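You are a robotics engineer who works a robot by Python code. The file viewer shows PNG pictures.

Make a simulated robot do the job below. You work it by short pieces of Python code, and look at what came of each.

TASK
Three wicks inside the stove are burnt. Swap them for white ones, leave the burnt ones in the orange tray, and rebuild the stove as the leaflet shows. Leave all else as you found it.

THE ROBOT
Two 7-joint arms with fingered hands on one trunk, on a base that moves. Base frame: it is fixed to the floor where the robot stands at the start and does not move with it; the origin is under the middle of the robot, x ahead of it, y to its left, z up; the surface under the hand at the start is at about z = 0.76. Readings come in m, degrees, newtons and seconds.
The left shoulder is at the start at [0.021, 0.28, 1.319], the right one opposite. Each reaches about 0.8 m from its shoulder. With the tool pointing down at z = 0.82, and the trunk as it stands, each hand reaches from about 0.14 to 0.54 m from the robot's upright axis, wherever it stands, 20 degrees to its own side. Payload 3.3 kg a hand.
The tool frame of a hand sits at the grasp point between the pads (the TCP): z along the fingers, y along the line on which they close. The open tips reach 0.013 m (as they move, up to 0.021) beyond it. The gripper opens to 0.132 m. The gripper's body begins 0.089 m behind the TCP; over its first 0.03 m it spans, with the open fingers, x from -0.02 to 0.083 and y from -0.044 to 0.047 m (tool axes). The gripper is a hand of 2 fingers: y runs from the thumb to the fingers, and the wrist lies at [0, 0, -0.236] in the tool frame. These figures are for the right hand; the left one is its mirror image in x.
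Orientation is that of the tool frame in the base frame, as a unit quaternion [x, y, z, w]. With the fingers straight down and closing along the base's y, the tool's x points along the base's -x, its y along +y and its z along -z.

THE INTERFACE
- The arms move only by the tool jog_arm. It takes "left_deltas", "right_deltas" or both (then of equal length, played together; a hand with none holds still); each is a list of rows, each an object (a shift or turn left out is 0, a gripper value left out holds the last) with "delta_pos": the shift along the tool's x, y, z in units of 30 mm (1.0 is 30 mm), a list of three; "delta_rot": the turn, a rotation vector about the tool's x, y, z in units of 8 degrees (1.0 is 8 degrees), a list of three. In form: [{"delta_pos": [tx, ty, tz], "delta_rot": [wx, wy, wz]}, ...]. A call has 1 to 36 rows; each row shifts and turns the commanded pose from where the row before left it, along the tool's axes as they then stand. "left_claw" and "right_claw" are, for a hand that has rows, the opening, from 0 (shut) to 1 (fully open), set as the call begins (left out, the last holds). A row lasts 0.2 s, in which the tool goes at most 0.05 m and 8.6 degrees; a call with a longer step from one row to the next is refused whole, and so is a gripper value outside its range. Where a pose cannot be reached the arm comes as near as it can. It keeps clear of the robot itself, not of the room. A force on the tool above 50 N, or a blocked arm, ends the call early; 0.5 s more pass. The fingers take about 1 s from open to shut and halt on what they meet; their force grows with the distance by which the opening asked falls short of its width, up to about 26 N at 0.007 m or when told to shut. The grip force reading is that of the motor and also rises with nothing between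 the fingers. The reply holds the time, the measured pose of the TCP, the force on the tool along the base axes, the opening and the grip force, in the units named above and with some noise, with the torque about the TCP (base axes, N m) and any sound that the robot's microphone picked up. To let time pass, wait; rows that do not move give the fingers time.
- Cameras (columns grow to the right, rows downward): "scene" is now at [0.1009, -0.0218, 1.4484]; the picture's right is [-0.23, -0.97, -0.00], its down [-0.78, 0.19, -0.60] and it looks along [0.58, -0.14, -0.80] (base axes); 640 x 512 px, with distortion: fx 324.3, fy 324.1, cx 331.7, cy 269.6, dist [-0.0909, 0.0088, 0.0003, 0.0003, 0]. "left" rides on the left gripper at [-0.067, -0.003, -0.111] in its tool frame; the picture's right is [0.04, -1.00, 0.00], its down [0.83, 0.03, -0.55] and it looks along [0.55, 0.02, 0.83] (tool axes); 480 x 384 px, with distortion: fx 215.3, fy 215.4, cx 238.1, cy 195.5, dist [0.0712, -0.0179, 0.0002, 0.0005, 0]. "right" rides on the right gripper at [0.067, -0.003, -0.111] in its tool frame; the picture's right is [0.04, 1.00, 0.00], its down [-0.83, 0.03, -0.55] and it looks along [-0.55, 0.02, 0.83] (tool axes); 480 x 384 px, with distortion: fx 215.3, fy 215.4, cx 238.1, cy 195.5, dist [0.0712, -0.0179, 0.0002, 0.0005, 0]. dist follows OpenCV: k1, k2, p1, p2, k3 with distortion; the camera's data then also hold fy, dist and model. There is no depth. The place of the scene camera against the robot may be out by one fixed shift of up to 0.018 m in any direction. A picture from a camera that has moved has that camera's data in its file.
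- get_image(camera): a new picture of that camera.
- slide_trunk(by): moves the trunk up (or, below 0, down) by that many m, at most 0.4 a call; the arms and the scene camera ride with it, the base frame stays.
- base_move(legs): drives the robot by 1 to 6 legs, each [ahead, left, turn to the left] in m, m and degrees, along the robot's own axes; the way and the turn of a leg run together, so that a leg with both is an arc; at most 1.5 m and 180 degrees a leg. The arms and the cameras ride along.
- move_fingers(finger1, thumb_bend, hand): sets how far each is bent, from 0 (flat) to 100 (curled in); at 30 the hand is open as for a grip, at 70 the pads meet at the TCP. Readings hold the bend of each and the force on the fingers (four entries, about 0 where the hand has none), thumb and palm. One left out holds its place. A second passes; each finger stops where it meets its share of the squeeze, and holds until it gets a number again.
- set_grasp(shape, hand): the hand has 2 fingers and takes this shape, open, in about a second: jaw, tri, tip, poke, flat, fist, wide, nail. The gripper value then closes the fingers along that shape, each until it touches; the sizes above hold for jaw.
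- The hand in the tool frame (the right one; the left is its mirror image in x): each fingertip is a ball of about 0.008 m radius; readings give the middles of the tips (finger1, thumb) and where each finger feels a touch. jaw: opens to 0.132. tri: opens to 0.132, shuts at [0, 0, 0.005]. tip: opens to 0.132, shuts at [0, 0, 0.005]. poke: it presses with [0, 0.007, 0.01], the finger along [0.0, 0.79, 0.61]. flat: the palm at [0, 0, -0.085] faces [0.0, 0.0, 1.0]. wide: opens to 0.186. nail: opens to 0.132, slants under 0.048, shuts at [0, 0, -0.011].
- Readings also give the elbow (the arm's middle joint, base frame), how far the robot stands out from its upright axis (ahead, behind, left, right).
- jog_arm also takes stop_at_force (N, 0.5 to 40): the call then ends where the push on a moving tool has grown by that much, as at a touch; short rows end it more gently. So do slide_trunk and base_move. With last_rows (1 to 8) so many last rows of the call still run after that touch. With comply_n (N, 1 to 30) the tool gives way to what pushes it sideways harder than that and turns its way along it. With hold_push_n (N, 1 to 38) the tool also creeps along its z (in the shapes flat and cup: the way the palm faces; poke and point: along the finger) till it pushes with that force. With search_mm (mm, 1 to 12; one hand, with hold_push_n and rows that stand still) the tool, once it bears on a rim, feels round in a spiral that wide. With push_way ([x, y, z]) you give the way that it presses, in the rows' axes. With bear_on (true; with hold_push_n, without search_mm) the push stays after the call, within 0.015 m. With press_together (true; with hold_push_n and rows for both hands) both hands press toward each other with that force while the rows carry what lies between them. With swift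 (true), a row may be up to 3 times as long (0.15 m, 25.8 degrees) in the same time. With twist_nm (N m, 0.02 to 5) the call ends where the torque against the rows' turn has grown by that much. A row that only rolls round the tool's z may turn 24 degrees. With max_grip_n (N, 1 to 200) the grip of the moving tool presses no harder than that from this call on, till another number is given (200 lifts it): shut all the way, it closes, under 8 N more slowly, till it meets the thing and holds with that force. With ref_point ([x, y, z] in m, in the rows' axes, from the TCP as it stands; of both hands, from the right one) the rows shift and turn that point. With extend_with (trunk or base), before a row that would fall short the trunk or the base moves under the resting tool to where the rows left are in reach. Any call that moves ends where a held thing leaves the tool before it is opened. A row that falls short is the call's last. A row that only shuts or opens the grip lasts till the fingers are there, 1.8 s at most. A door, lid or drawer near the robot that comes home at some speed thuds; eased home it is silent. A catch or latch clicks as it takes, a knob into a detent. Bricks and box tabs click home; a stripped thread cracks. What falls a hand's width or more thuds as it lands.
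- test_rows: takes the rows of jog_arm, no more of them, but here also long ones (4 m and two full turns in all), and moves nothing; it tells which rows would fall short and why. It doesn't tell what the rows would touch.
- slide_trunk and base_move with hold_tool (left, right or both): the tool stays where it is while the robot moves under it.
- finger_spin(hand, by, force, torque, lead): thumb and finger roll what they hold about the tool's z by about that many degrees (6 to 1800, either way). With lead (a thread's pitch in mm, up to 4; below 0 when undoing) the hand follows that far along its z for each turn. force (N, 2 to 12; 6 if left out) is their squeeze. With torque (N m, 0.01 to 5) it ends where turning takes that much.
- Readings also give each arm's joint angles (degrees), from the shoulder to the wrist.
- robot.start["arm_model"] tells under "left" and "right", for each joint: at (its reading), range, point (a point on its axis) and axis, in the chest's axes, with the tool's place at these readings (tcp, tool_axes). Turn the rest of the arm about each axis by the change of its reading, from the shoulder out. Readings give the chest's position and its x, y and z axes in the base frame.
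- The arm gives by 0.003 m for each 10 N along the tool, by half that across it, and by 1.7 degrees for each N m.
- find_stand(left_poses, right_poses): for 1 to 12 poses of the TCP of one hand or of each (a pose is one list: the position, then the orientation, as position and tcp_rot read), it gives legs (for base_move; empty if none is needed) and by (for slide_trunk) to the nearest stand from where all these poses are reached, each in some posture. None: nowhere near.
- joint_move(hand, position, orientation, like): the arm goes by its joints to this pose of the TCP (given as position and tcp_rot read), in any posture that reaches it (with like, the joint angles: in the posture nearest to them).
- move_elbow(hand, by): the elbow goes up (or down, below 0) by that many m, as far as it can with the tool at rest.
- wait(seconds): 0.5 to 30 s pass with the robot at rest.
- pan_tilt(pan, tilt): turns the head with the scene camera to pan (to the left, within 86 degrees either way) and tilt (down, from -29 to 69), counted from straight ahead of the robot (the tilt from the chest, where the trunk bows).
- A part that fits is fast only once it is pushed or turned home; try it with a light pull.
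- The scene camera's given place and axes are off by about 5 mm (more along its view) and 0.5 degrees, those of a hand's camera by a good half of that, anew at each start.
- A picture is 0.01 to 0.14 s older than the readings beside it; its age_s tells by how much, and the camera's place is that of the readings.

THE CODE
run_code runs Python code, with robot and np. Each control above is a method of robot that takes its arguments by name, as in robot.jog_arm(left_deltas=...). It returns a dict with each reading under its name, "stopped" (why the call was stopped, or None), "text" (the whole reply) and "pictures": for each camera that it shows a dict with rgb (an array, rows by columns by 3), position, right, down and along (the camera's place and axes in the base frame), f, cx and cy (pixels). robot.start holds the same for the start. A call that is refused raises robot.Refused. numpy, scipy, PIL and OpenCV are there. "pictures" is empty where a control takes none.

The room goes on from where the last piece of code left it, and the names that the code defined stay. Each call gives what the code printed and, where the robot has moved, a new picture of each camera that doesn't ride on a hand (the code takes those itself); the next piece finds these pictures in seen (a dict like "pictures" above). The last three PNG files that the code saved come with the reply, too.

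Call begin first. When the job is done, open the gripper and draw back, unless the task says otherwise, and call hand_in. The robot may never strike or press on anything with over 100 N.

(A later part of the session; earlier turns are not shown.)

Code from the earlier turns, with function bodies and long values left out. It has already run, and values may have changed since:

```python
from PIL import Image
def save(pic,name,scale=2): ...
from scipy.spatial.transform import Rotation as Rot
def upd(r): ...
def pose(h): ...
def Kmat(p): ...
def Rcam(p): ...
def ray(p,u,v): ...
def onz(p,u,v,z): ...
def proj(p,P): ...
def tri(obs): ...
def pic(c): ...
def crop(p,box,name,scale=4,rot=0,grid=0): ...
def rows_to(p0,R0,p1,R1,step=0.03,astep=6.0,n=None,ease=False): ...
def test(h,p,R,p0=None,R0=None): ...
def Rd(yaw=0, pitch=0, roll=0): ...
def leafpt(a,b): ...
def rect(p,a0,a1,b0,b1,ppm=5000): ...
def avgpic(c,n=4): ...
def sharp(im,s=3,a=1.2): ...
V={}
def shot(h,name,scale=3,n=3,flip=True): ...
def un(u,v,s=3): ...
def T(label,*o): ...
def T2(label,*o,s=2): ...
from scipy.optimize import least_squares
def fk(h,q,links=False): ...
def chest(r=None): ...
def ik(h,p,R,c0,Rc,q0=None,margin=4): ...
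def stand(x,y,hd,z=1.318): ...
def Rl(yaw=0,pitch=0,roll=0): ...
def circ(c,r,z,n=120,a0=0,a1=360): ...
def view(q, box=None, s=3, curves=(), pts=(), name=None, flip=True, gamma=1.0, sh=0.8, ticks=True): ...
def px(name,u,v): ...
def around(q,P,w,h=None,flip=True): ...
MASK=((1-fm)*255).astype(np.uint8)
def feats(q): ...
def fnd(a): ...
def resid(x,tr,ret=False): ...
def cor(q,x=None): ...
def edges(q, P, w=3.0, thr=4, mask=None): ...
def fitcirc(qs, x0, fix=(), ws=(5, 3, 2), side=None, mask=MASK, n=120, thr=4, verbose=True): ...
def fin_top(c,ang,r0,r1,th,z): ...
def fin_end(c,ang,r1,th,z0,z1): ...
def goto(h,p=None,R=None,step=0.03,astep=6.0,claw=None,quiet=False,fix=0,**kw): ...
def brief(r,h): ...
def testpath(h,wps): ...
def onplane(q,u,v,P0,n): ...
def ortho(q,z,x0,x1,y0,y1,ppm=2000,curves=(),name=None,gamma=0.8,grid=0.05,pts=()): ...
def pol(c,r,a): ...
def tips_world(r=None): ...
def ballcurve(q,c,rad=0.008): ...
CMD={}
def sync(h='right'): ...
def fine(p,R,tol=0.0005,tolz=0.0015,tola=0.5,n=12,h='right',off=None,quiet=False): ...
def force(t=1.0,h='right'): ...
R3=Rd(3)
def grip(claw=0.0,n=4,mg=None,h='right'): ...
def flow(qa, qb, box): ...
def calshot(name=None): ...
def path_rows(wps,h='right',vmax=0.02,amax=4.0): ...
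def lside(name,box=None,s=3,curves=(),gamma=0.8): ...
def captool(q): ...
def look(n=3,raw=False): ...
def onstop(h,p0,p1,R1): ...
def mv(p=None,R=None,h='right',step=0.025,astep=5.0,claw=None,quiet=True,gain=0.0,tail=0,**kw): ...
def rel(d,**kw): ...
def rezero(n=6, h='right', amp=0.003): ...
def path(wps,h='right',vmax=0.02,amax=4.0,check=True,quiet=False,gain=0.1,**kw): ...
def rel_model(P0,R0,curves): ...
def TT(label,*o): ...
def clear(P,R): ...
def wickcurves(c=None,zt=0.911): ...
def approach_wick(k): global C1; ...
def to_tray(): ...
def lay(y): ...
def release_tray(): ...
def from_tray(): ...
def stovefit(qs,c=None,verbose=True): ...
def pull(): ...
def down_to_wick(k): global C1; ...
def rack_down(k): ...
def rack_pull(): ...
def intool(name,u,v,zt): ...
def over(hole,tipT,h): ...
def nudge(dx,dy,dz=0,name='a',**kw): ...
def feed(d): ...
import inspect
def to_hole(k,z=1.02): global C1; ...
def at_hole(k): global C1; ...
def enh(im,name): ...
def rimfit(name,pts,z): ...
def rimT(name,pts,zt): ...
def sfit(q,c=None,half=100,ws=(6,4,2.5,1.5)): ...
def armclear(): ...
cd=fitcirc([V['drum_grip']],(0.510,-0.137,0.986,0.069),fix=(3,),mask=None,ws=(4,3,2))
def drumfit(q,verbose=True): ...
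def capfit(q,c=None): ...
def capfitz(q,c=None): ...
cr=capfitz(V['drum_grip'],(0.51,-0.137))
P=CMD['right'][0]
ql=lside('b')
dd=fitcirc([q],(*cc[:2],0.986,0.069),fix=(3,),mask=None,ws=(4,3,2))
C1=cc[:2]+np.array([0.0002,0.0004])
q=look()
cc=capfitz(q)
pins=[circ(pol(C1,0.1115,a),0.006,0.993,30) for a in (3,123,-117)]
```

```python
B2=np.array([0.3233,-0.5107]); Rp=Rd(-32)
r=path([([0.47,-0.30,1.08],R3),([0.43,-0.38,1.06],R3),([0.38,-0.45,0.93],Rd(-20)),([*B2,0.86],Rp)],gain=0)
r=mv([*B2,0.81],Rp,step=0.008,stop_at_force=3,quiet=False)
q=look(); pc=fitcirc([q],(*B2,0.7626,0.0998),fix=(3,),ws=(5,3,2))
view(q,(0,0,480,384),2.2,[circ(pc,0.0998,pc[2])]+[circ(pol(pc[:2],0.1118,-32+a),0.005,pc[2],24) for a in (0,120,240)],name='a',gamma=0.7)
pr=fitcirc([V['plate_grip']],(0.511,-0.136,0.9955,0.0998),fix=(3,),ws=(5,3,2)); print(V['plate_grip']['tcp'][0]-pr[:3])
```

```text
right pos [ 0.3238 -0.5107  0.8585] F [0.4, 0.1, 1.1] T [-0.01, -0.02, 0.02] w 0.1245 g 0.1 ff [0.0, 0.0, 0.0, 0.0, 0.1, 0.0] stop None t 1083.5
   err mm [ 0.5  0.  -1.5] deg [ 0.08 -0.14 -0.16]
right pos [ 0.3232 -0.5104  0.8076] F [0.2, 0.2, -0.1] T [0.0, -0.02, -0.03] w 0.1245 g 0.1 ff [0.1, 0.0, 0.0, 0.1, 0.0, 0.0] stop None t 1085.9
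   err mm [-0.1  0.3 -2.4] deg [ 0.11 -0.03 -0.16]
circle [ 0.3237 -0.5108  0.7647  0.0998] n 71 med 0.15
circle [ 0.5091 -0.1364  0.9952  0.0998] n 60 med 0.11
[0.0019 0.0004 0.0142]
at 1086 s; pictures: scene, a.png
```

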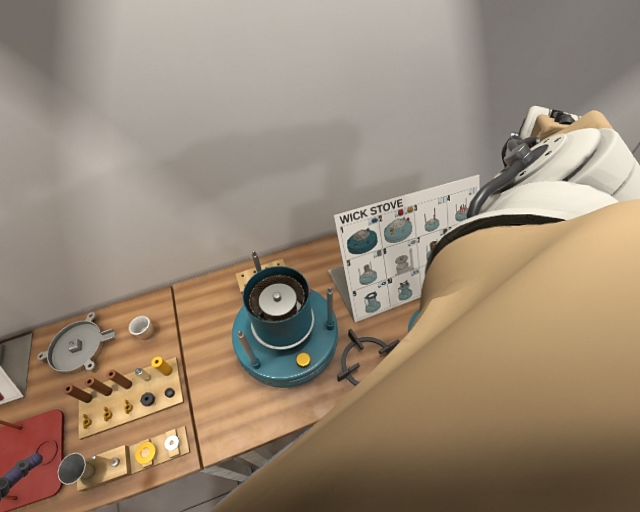

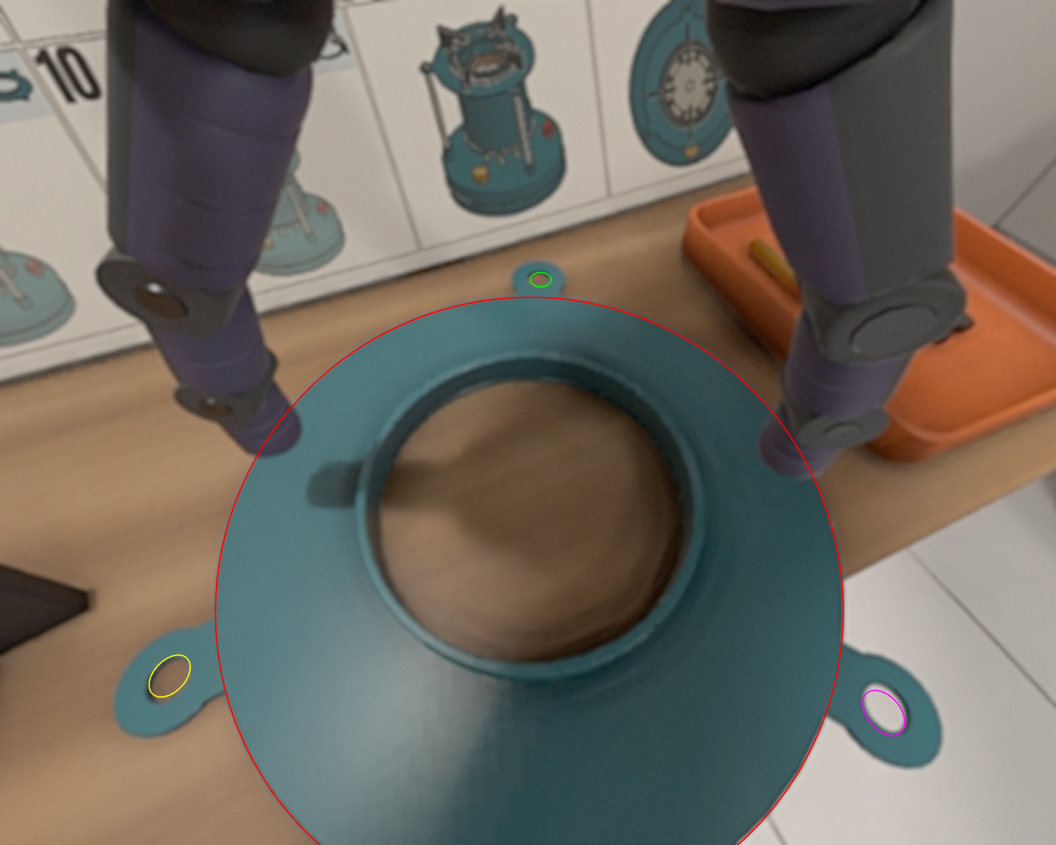

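```python
T=pc[:2]+Rp.apply([-0.0008,0,0])[:2]
r=mv([*T,0.787],Rp,step=0.004,stop_at_force=2.5)
r=mv([*T,0.774],Rp,step=0.001,stop_at_force=2.5,quiet=False)
q=look(); p1=fitcirc([q],(*pc[:2],0.7647,0.0998),fix=(3,),ws=(5,3,2)); print(CMD['right'][0]-p1[:3])
view(q,(0,0,480,384),2.2,name='a',gamma=0.7)
```

```text
right pos [ 0.3236 -0.5103  0.7755] F [0.0, 0.3, 1.3] T [0.0, 0.02, -0.02] w 0.1246 g 0.2 ff [0.7, 0.0, 0.1, 0.1, 1.2, 0.0] stop stopped in row 14 (right hand): the force on the tool changed by as much as was asked; the commanded pose now lies on the row's line, as far along as the tool got t 1091.5
   >> stopped in row 14 (right hand): the force on the tool changed by as much as was asked; the commanded pose now lies on the row's line, as far along as the tool got
   err mm [-0.8  0.9  1.5] deg [-0.03 -0.11 -0.16]
circle [ 0.3241 -0.5113  0.7637  0.0998] n 60 med 0.12
[0.0003 0.0001 0.0118]
at 1092 s; pictures: scene, a.png
```

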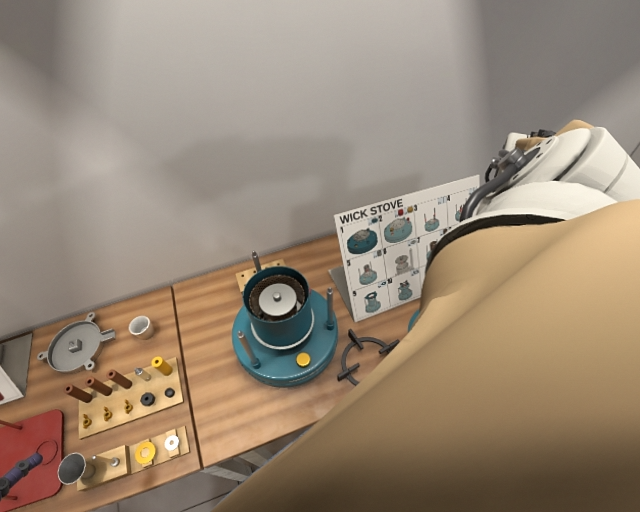

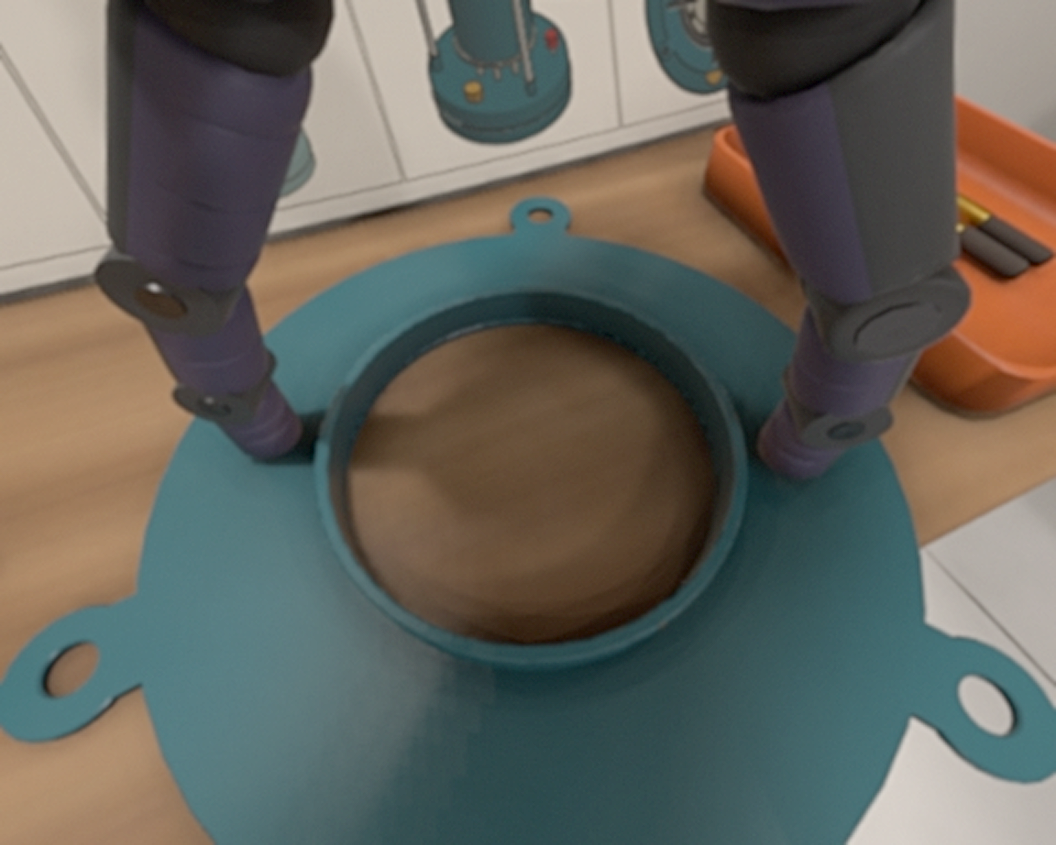

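```python
r=rel([0.0003,-0.0002,0.0013],step=0.002)
r=grip(0.0,6,mg=20)
r=rel([0,0,0.02],step=0.003,stop_at_force=8,quiet=False)
q=look(); V['plate_held']=q; view(q,(0,0,480,384),2.2,name='a',gamma=0.7)
def ears(q,guess=None,verbose=True):
    # plate pose in the tool frame (6 dof) from its outline and the three ear holes
    P,R=q['tcp']
    x=np.array([0,0,13.5,0,0,0.]) if guess is None else guess.copy()
    def curves(x):
        Rr=Rot.from_rotvec(np.radians(x[3:])); c=x[:3]/1000
        cs=[circ((0,0),0.0998,0,160)]+[circ(pol((0,0),0.1118,180+a),0.0055,0,24) for a in (0,120,240)]
        return [P+R.apply(c+Rr.apply(k)) for k in cs]
    for w in (6,4,2.5,1.5):
        data=[edges(q,k,w if i==0 else min(w,3.5),6,MASK if i==0 else None) for i,k in enumerate(curves(x))]
        f=lambda y: np.concatenate([((proj(q,k[d[0]])-d[1])*d[2]).sum(1) for k,d in zip(curves(y),data) if len(d[0])])
        s=least_squares(f,x,loss='cauchy',f_scale=0.5); x=s.x
    if verbose: print('plate in tool',np.round(x,2),len(s.fun),np.median(np.abs(s.fun)).round(2))
    return x,curves(x)
xr,cv=ears(V['plate_up']); xh,cv=ears(q); view(q,(0,0,480,384),2.2,cv,name='b',gamma=0.7)
```

```text
right pos [ 0.325  -0.5106  0.7772] F [1.8, -0.5, 2.5] T [0.17, -0.09, 0.0] w 0.1036 g 20.4 ff [20.3, 0.0, 0.1, 0.0, 18.6, 0.0] stop None t 1094.4
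   tips [[-0.0001, 0.0585, 0.0052], [-0.0009, -0.0598, 0.0052]]
right pos [ 0.3251 -0.5099  0.7965] F [-0.1, -0.7, -2.0] T [-0.02, -0.05, -0.03] w 0.1021 g 20.0 ff [18.1, 0.0, 0.1, 0.1, 18.1, 0.0] stop None t 1096.1
   err mm [ 0.4  1.5 -0.3] deg [-0.03 -0.11 -0.16]
plate in tool [ 1.17  1.23 13.44 -0.28  0.04  0.18] 143 0.24
plate in tool [ 1.62  0.98 13.18  0.54 -0.59 -0.87] 137 0.36
at 1097 s; pictures: scene, a.png, b.png
```

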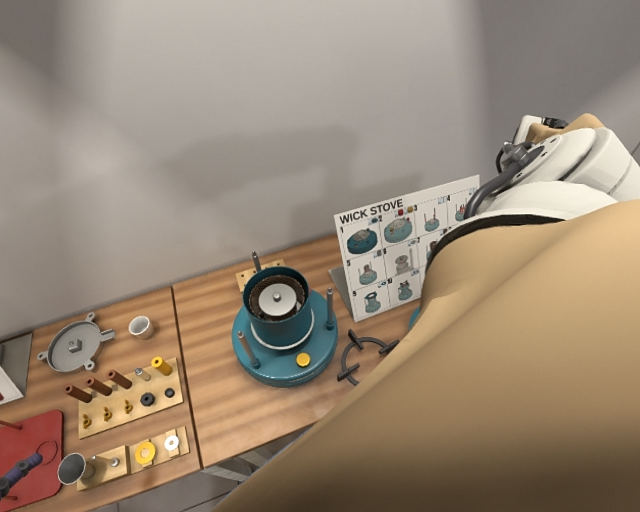

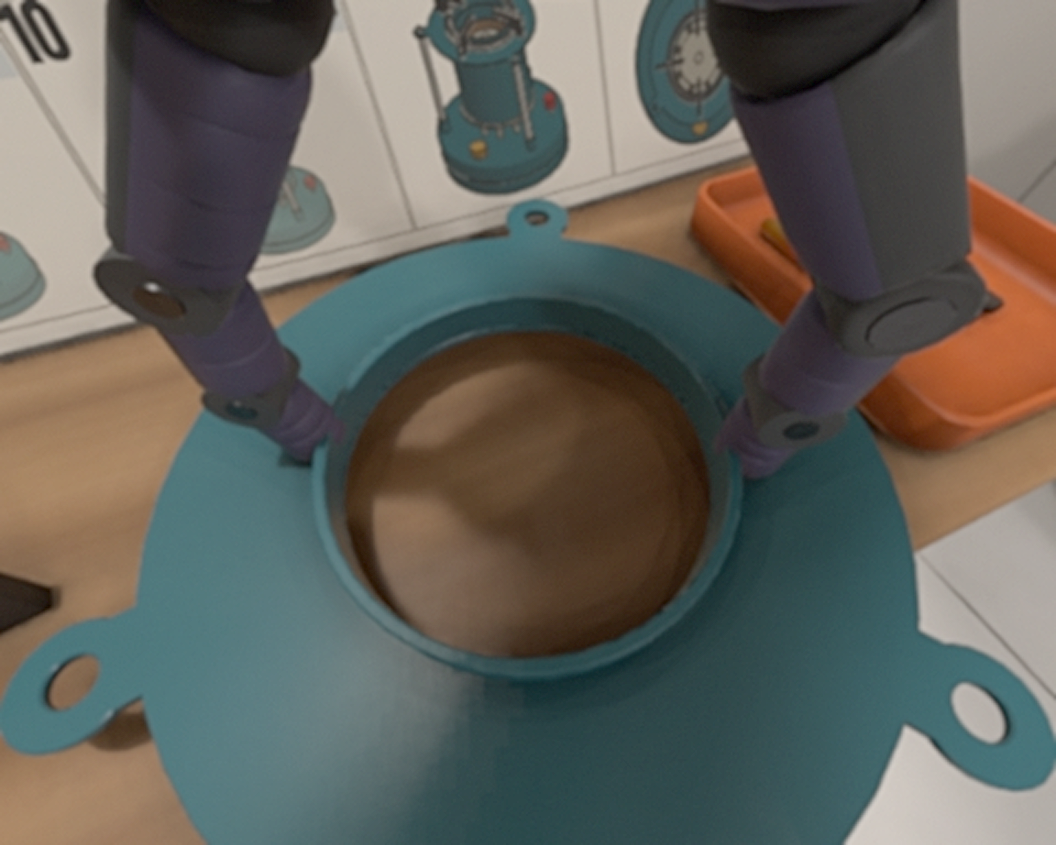

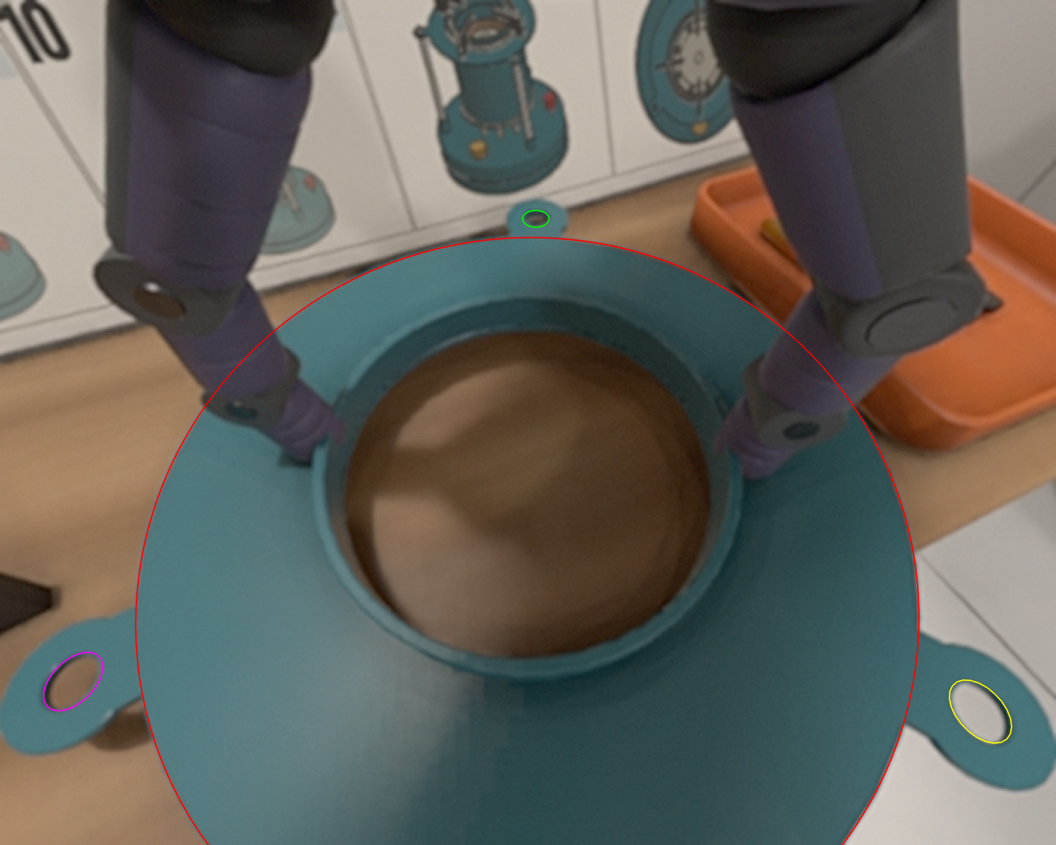

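```python
P=CMD['right'][0]
r=path([([P[0],P[1],0.86],Rp),([0.38,-0.45,0.93],Rd(-20)),([0.43,-0.38,1.06],R3),([*C1,1.06],R3)],vmax=0.012,amax=2.5,gain=0)
q=look(); xh,cv=ears(q,xh); cc=capfitz(q)
view(q,(0,0,480,384),2.2,cv,name='a',gamma=0.7)
ql=lside('b'); view(ql,around(ql,np.array([[*C1,1.0]]),130,80),8,name='b',gamma=0.7)
```

```text
right pos [ 0.379  -0.4507  0.9296] F [0.1, -0.7, -3.4] T [-0.01, -0.03, -0.03] w 0.102 g 20.0 ff [18.0, 0.0, 0.0, 0.0, 18.0, 0.0] stop None t 1100.5
   err mm [-1.  -0.7 -0.4] deg [ 0.25  0.07 -0.28]
right pos [ 0.428  -0.3794  1.0587] F [0.0, -0.3, -2.2] T [-0.02, 0.03, 0.02] w 0.102 g 20.1 ff [18.1, 0.1, 0.0, 0.1, 18.0, 0.1] stop None t 1104.1
   err mm [-2.   0.6 -1.3] deg [ 0.46 -0.1  -0.25]
right pos [ 0.5111 -0.1348  1.0614] F [0.9, -0.6, -3.0] T [-0.03, -0.04, 0.01] w 0.1021 g 20.2 ff [17.8, 0.1, 0.0, 0.0, 17.9, 0.0] stop None t 1110.0
   err mm [-0.5  1.6  1.4] deg [ 0.34  0.01 -0.25]
plate in tool [ 1.98  0.77 13.57  0.3  -1.67 -0.74] 138 0.23
circle [ 0.5101 -0.1392  0.9629  0.04  ] n 120 med 0.18
at 1111 s; pictures: scene, a.png, b.png
```

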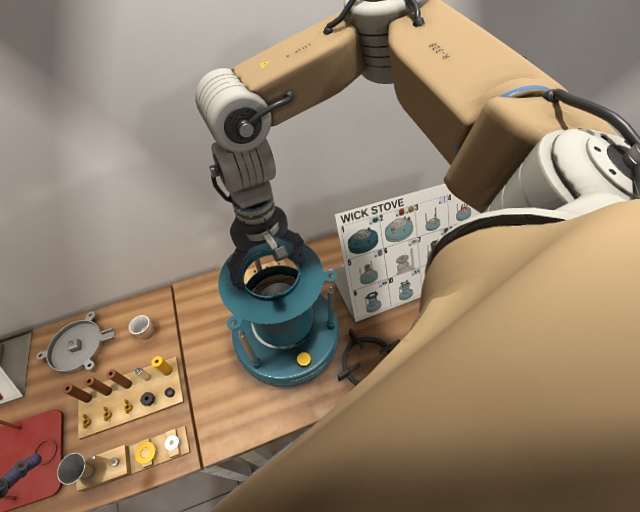

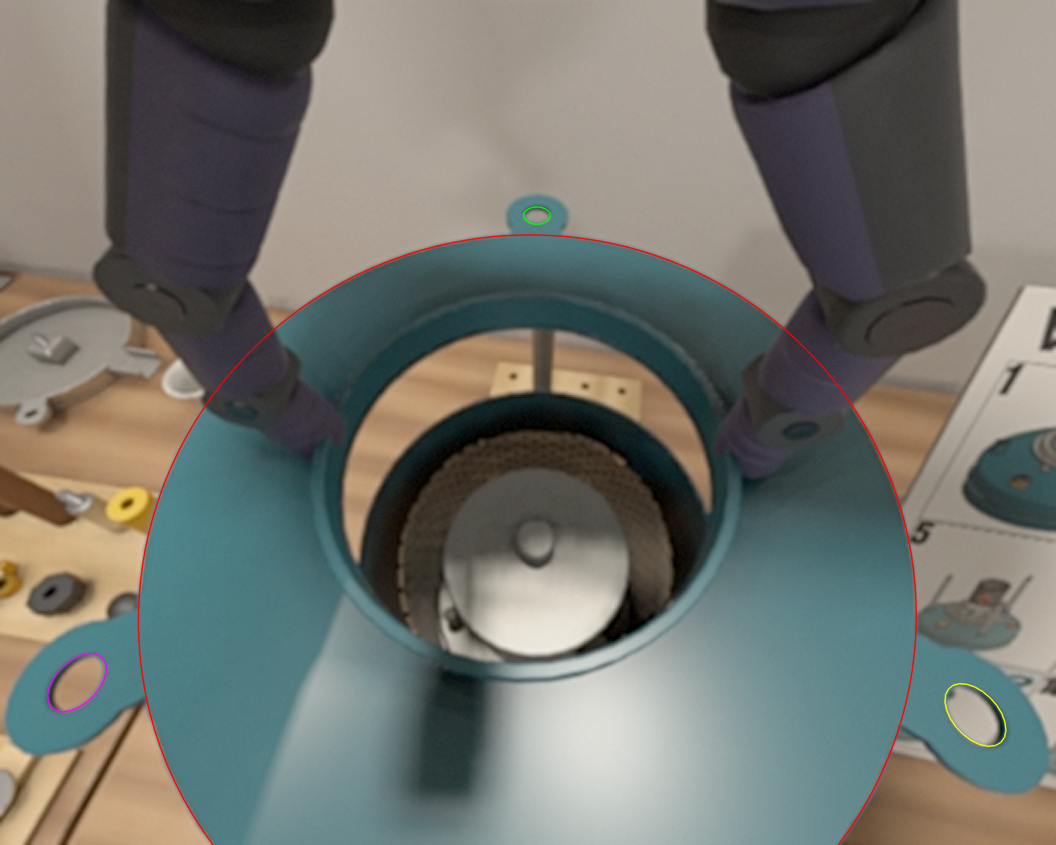

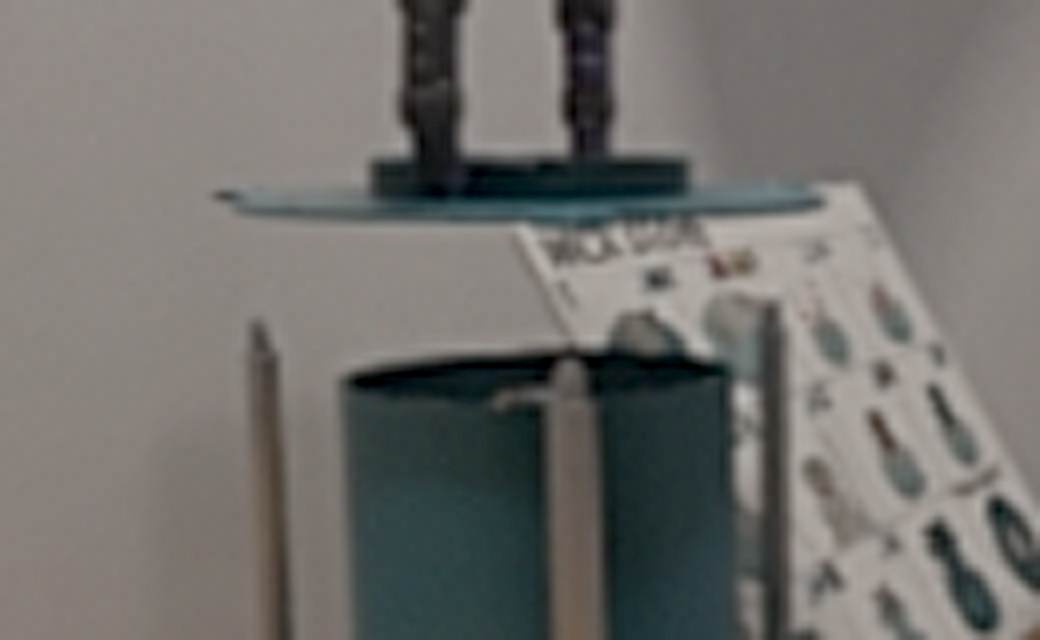

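```python
def plate_target(x,c,z,yaw=3):
    Rr=Rot.from_rotvec(np.radians(x[3:])); R=Rd(yaw)*Rr.inv(); return np.array([c[0],c[1],z])-R.apply(x[:3]/1000),R
xg,_=ears(V['plate_grip']); cg=capfitz(V['plate_grip'],(0.51,-0.137)); Pg,Rg=V['plate_grip']['tcp']
print('ref plate - cap',Pg+Rg.apply(xg[:3]/1000)-cg, 'rot',np.degrees((Rg*Rot.from_rotvec(np.radians(xg[3:]))*R3.inv()).as_rotvec()))
CS=cc[:2]+np.array([0.0004,0.0006])
P,R=plate_target(xh,CS,1.025)
r=mv(P,R,step=0.004,stop_at_force=3,quiet=False)
q=look(); xh,cv=ears(q,xh); cc=capfitz(q); CS=cc[:2]+np.array([0.0004,0.0006])
P,R=plate_target(xh,CS,1.0115)
r=mv(P,R,step=0.002,stop_at_force=2.5,quiet=False)
q=look(); xh,cv=ears(q,xh); cc=capfitz(q); Pq,Rq=q['tcp']; print('plate - cap',Pq+Rq.apply(xh[:3]/1000)-cc)
def earviews(q,cv,name,c):
    ims=[]
    for k,a in zip((3,1,2),(123,3,-117)):
        ctr=cv[k].mean(0)[None]; b=around(q,ctr,40,40); b=[int(v) for v in b]
        dx=max(0,-b[0])-max(0,b[2]-480); b=[b[0]+dx,b[1],b[0]+dx+40,b[1]+40]
        ims.append(view(q,b,10,[],pts=[np.array([[*pol(c,0.1115,a),1.005]])],gamma=0.7))
    Image.fromarray(np.hstack(ims)).save(name+'.png')
earviews(q,cv,'c',CS); view(q,(0,0,480,384),2.2,name='a',gamma=0.7)
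ql=lside('b'); view(ql,around(ql,np.array([[*C1,1.0]]),110,40),10,name='b',gamma=0.7)
```

```text
plate in tool [ 1.46 -0.52 13.82 -0.52  0.57  0.05] 146 0.31
circle [ 0.51   -0.1363  0.9626  0.04  ] n 119 med 0.18
ref plate - cap [-0.0004 -0.0004  0.033 ] rot [ 0.1484  0.4696 -0.0737]
right pos [ 0.511  -0.1381  1.0403] F [0.4, 0.3, -3.4] T [0.01, 0.0, 0.01] w 0.1021 g 20.1 ff [18.0, 0.0, 0.0, 0.0, 17.8, 0.0] stop None t 1112.2
   err mm [-1.9  1.3  1.8] deg [ 0.2   0.05 -0.08]
plate in tool [ 1.97  0.74 13.61  0.28 -1.81 -0.73] 141 0.24
circle [ 0.5098 -0.1385  0.9623  0.04  ] n 118 med 0.18
right pos [ 0.5123 -0.1386  1.0262] F [0.1, -0.5, -3.7] T [0.02, 0.01, 0.02] w 0.1021 g 20.0 ff [17.9, 0.0, 0.1, 0.0, 17.8, 0.0] stop None t 1114.5
   err mm [-0.4  0.1  1.2] deg [ 0.23 -0.21  0.13]
plate in tool [ 1.99  0.69 13.61  0.27 -1.92 -0.72] 139 0.26
circle [ 0.5105 -0.1376  0.9616  0.04  ] n 118 med 0.19
plate - cap [-0.0003 -0.0004  0.0499]
at 1115 s; pictures: scene, c.png, a.png, b.png
```

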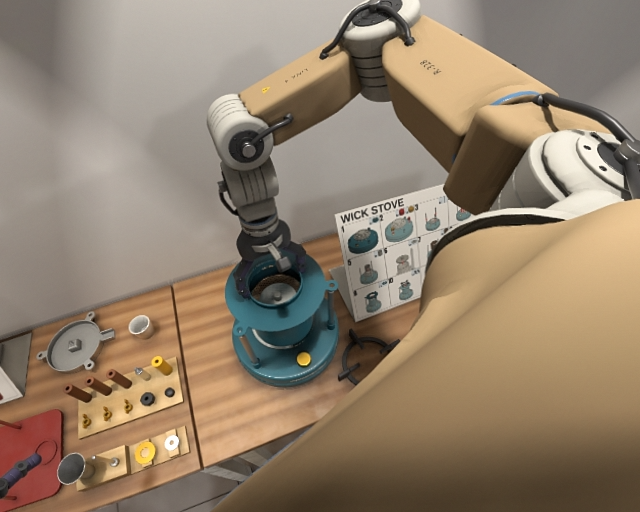

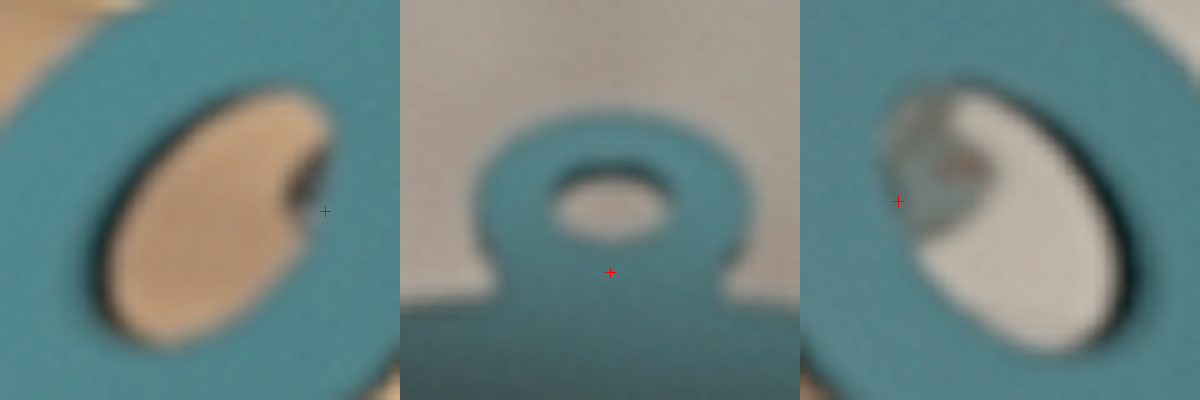

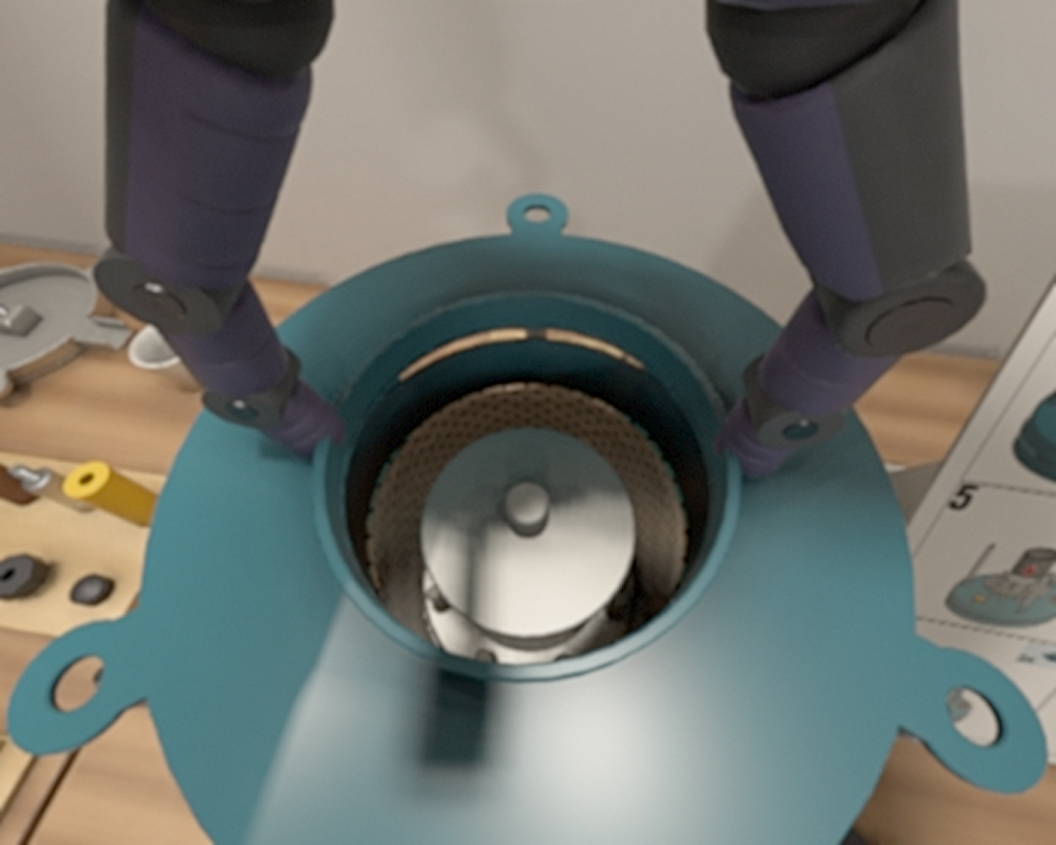

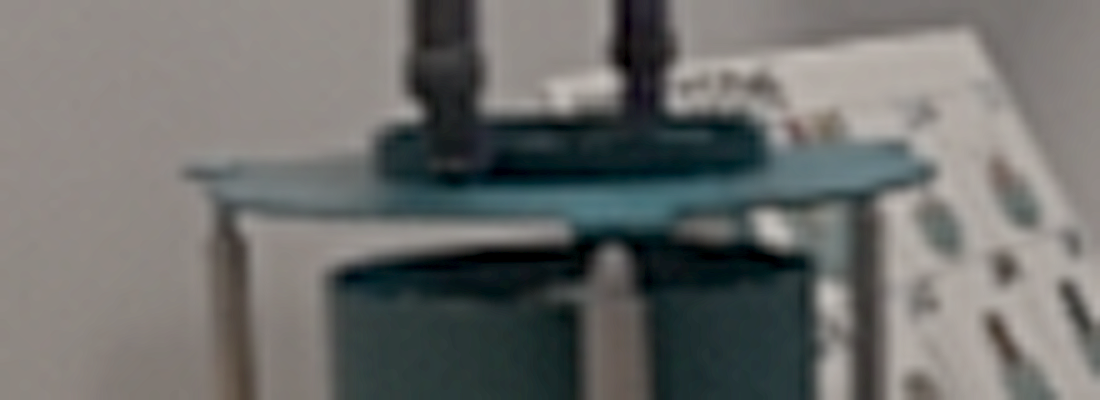

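```python
P,R=CMD['right']
r=mv(P+np.array([0,0.0003,-0.008]),R,step=0.0008,stop_at_force=2,quiet=False)
q=look(); xh,cv=ears(q,xh); cc=capfitz(q); Pq,Rq=q['tcp']; print('plate - cap',Pq+Rq.apply(xh[:3]/1000)-cc)
earviews(q,cv,'c',CS)
```

```text
right pos [ 0.5117 -0.1373  1.0189] F [0.9, -0.1, -3.3] T [-0.03, -0.04, 0.05] w 0.1021 g 20.9 ff [17.9, 0.0, 0.0, 0.1, 17.8, 0.0] stop None t 1117.7
   err mm [-1.   1.1  1.9] deg [ 0.23 -0.21  0.02]
plate in tool [ 2.03  0.68 13.64  0.26 -1.94 -0.71] 136 0.21
circle [ 0.5105 -0.138   0.9611  0.04  ] n 119 med 0.22
plate - cap [-0.0003  0.0003  0.0424]
at 1118 s; pictures: scene, c.png
```

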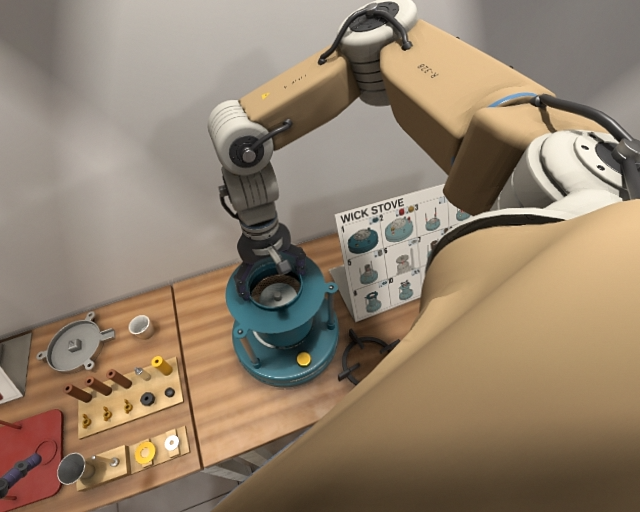

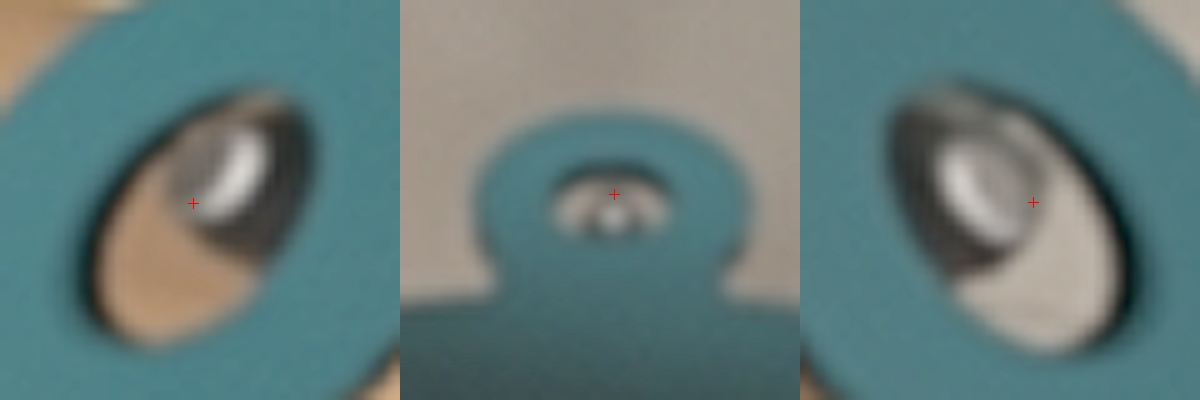

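```python
P,R=CMD['right']
r=mv(P+np.array([0.001,0,-0.001]),R,step=0.001)
P,R=CMD['right']
r=mv(P+np.array([0,0,-0.013]),R,step=0.0008,stop_at_force=4,quiet=False)
print(force(0.6))
q=look(); xh,cv=ears(q,xh); cc=capfitz(q); Pq,Rq=q['tcp']; print('plate - cap',Pq+Rq.apply(xh[:3]/1000)-cc)
earviews(q,cv,'c',CS); view(q,(0,0,480,384),2.2,name='a',gamma=0.7)
_,cvg=ears(V['plate_grip'],verbose=False); earviews(V['plate_grip'],cvg,'b',(0.5103,-0.136))
```

```text
right pos [ 0.5121 -0.1385  1.0085] F [1.0, 0.2, -3.0] T [-0.1, -0.03, -0.02] w 0.1019 g 20.1 ff [18.8, 0.0, 0.1, 0.1, 18.1, 0.0] stop stopped in row 15 (right hand): the force on the tool changed by as much as was asked; the commanded pose now lies on the row's line, as far along as the tool got t 1122.2
   >> stopped in row 15 (right hand): the force on the tool changed by as much as was asked; the commanded pose now lies on the row's line, as far along as the tool got
   err mm [-1.6 -0.1  5.5] deg [ 0.12 -0.21  0.02]
(array([-0.3,  0.8, -1.3]), array([-0.05, -0.01, -0.02]))
plate in tool [ 2.19  0.57 13.34  0.38 -1.33 -0.68] 137 0.24
circle [ 0.5109 -0.1377  0.9625  0.04  ] n 119 med 0.2
plate - cap [ 0.0001 -0.0001  0.0328]
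at 1123 s; pictures: scene, c.png, a.png, b.png
```

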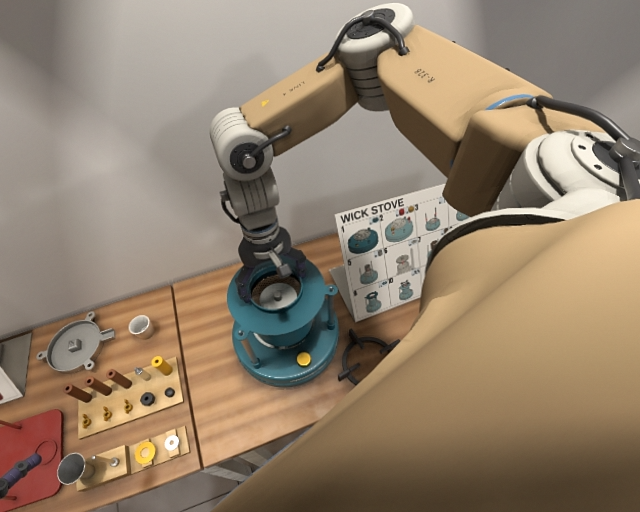

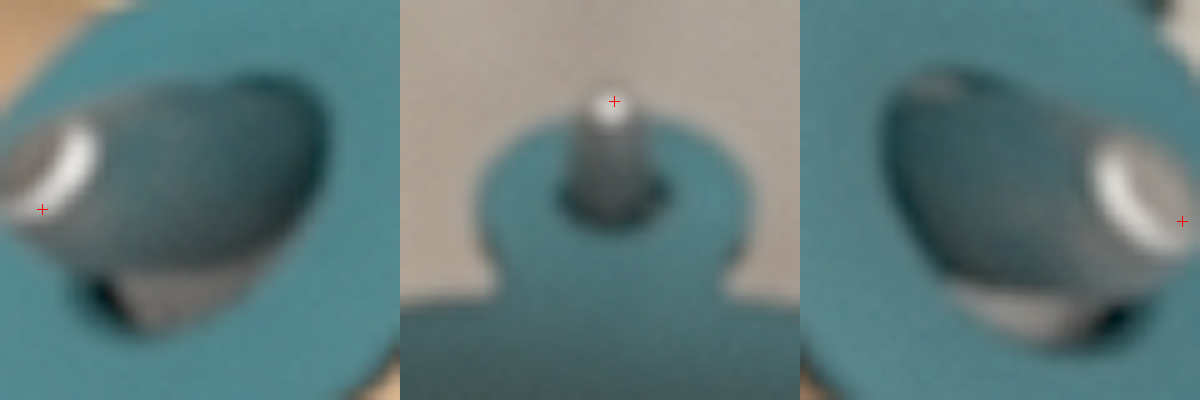

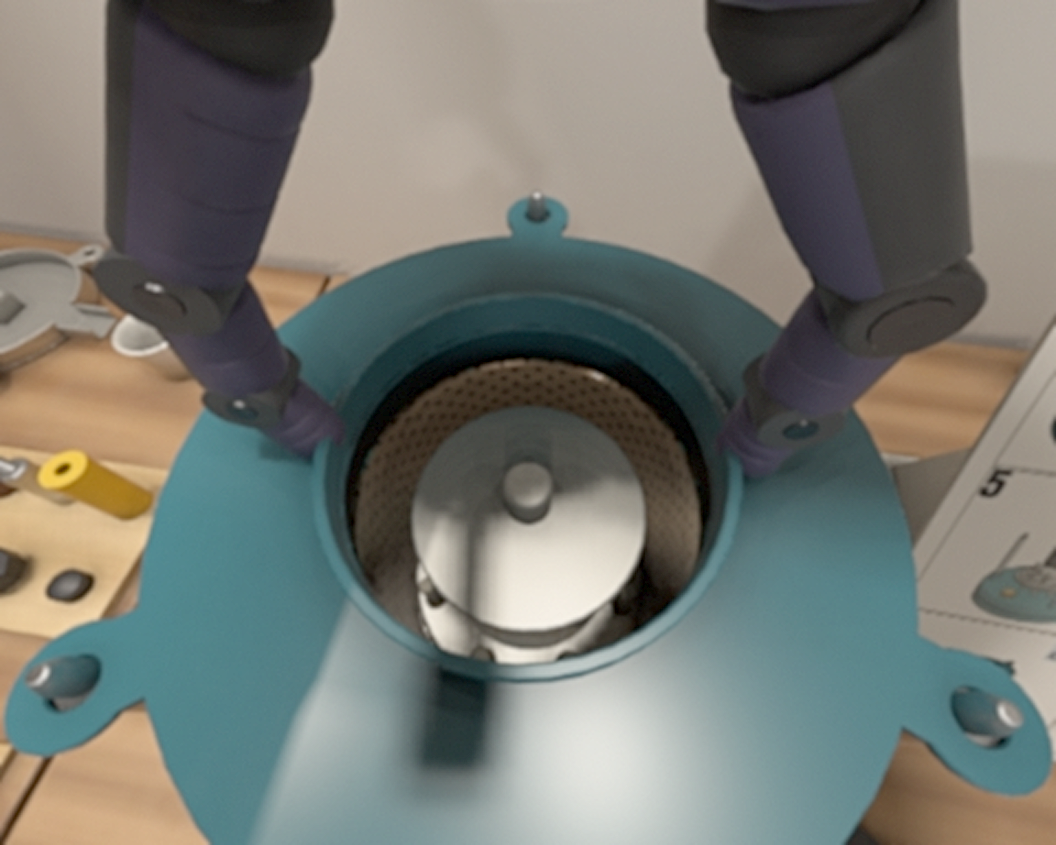

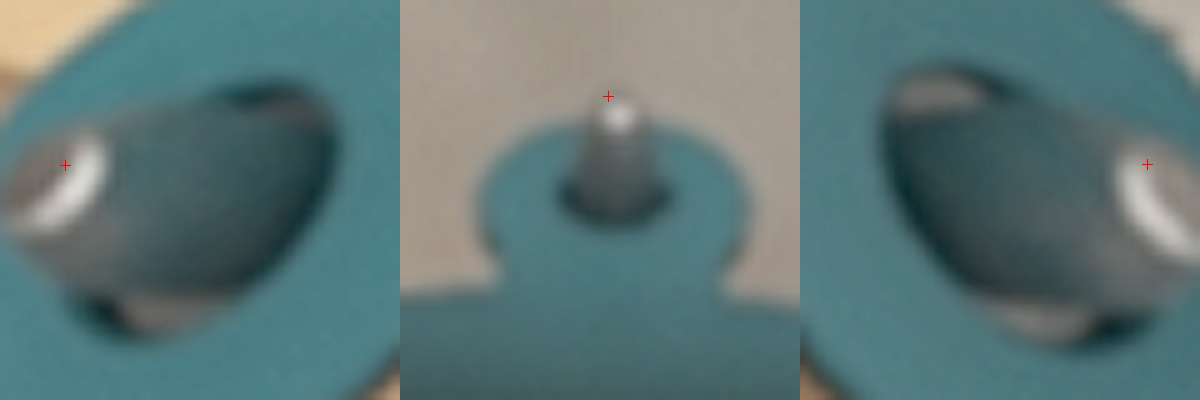

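```python
r=grip(0.95,5)
P,R=CMD['right']
r=mv(P+np.array([0,0,0.02]),R,step=0.004,stop_at_force=4)
r=mv([*CS,1.09],R3,step=0.008,quiet=False)
q=look(); V['plate_done']=q; cc=capfitz(q); p2=fitcirc([q],(*CS,0.9955,0.0998),fix=(3,),ws=(5,3,2)); print('plate-cap',p2[:3]-cc)
view(q,(60,100,420,384),3,name='a',gamma=0.7)
view(V['standB'],(0,0,480,384),2.2,name='b',gamma=0.7); print(V['standB']['tcp'][0])
for k in ('s1','s2','s3','plate0'): print(k,V[k]['tcp'][0] if 'tcp' in V[k] else None)
view(V['s3'],(0,0,480,384),2.2,name='c',gamma=0.7)
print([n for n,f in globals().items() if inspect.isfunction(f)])
```

```text
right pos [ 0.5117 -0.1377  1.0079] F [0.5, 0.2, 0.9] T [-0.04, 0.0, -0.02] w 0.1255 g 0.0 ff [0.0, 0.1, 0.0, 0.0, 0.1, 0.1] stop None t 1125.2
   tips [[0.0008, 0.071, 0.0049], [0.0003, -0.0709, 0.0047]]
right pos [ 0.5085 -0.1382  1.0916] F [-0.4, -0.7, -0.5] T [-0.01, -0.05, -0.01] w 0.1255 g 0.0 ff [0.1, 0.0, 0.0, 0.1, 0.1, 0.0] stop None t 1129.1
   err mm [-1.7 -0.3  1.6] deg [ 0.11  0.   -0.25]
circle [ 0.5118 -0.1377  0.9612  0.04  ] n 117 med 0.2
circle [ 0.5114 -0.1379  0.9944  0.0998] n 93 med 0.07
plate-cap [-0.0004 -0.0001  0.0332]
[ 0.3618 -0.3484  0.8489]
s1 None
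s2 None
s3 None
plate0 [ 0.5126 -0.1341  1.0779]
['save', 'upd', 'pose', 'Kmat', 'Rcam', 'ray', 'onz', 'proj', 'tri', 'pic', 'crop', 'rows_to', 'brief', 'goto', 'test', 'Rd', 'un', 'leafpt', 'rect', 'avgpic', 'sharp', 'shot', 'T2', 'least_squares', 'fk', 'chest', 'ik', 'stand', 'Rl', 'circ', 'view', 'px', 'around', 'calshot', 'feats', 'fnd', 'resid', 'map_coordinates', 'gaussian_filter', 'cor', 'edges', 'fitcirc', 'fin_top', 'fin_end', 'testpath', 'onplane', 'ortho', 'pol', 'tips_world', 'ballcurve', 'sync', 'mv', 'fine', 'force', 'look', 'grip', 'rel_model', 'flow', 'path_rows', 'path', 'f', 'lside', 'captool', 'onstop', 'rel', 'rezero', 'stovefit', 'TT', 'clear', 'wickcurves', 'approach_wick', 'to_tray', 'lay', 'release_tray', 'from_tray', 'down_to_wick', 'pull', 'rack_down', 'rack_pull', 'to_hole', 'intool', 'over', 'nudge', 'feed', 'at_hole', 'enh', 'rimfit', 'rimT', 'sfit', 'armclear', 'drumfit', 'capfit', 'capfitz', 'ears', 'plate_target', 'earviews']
at 1130 s; pictures: scene, a.png, b.png, c.png
```

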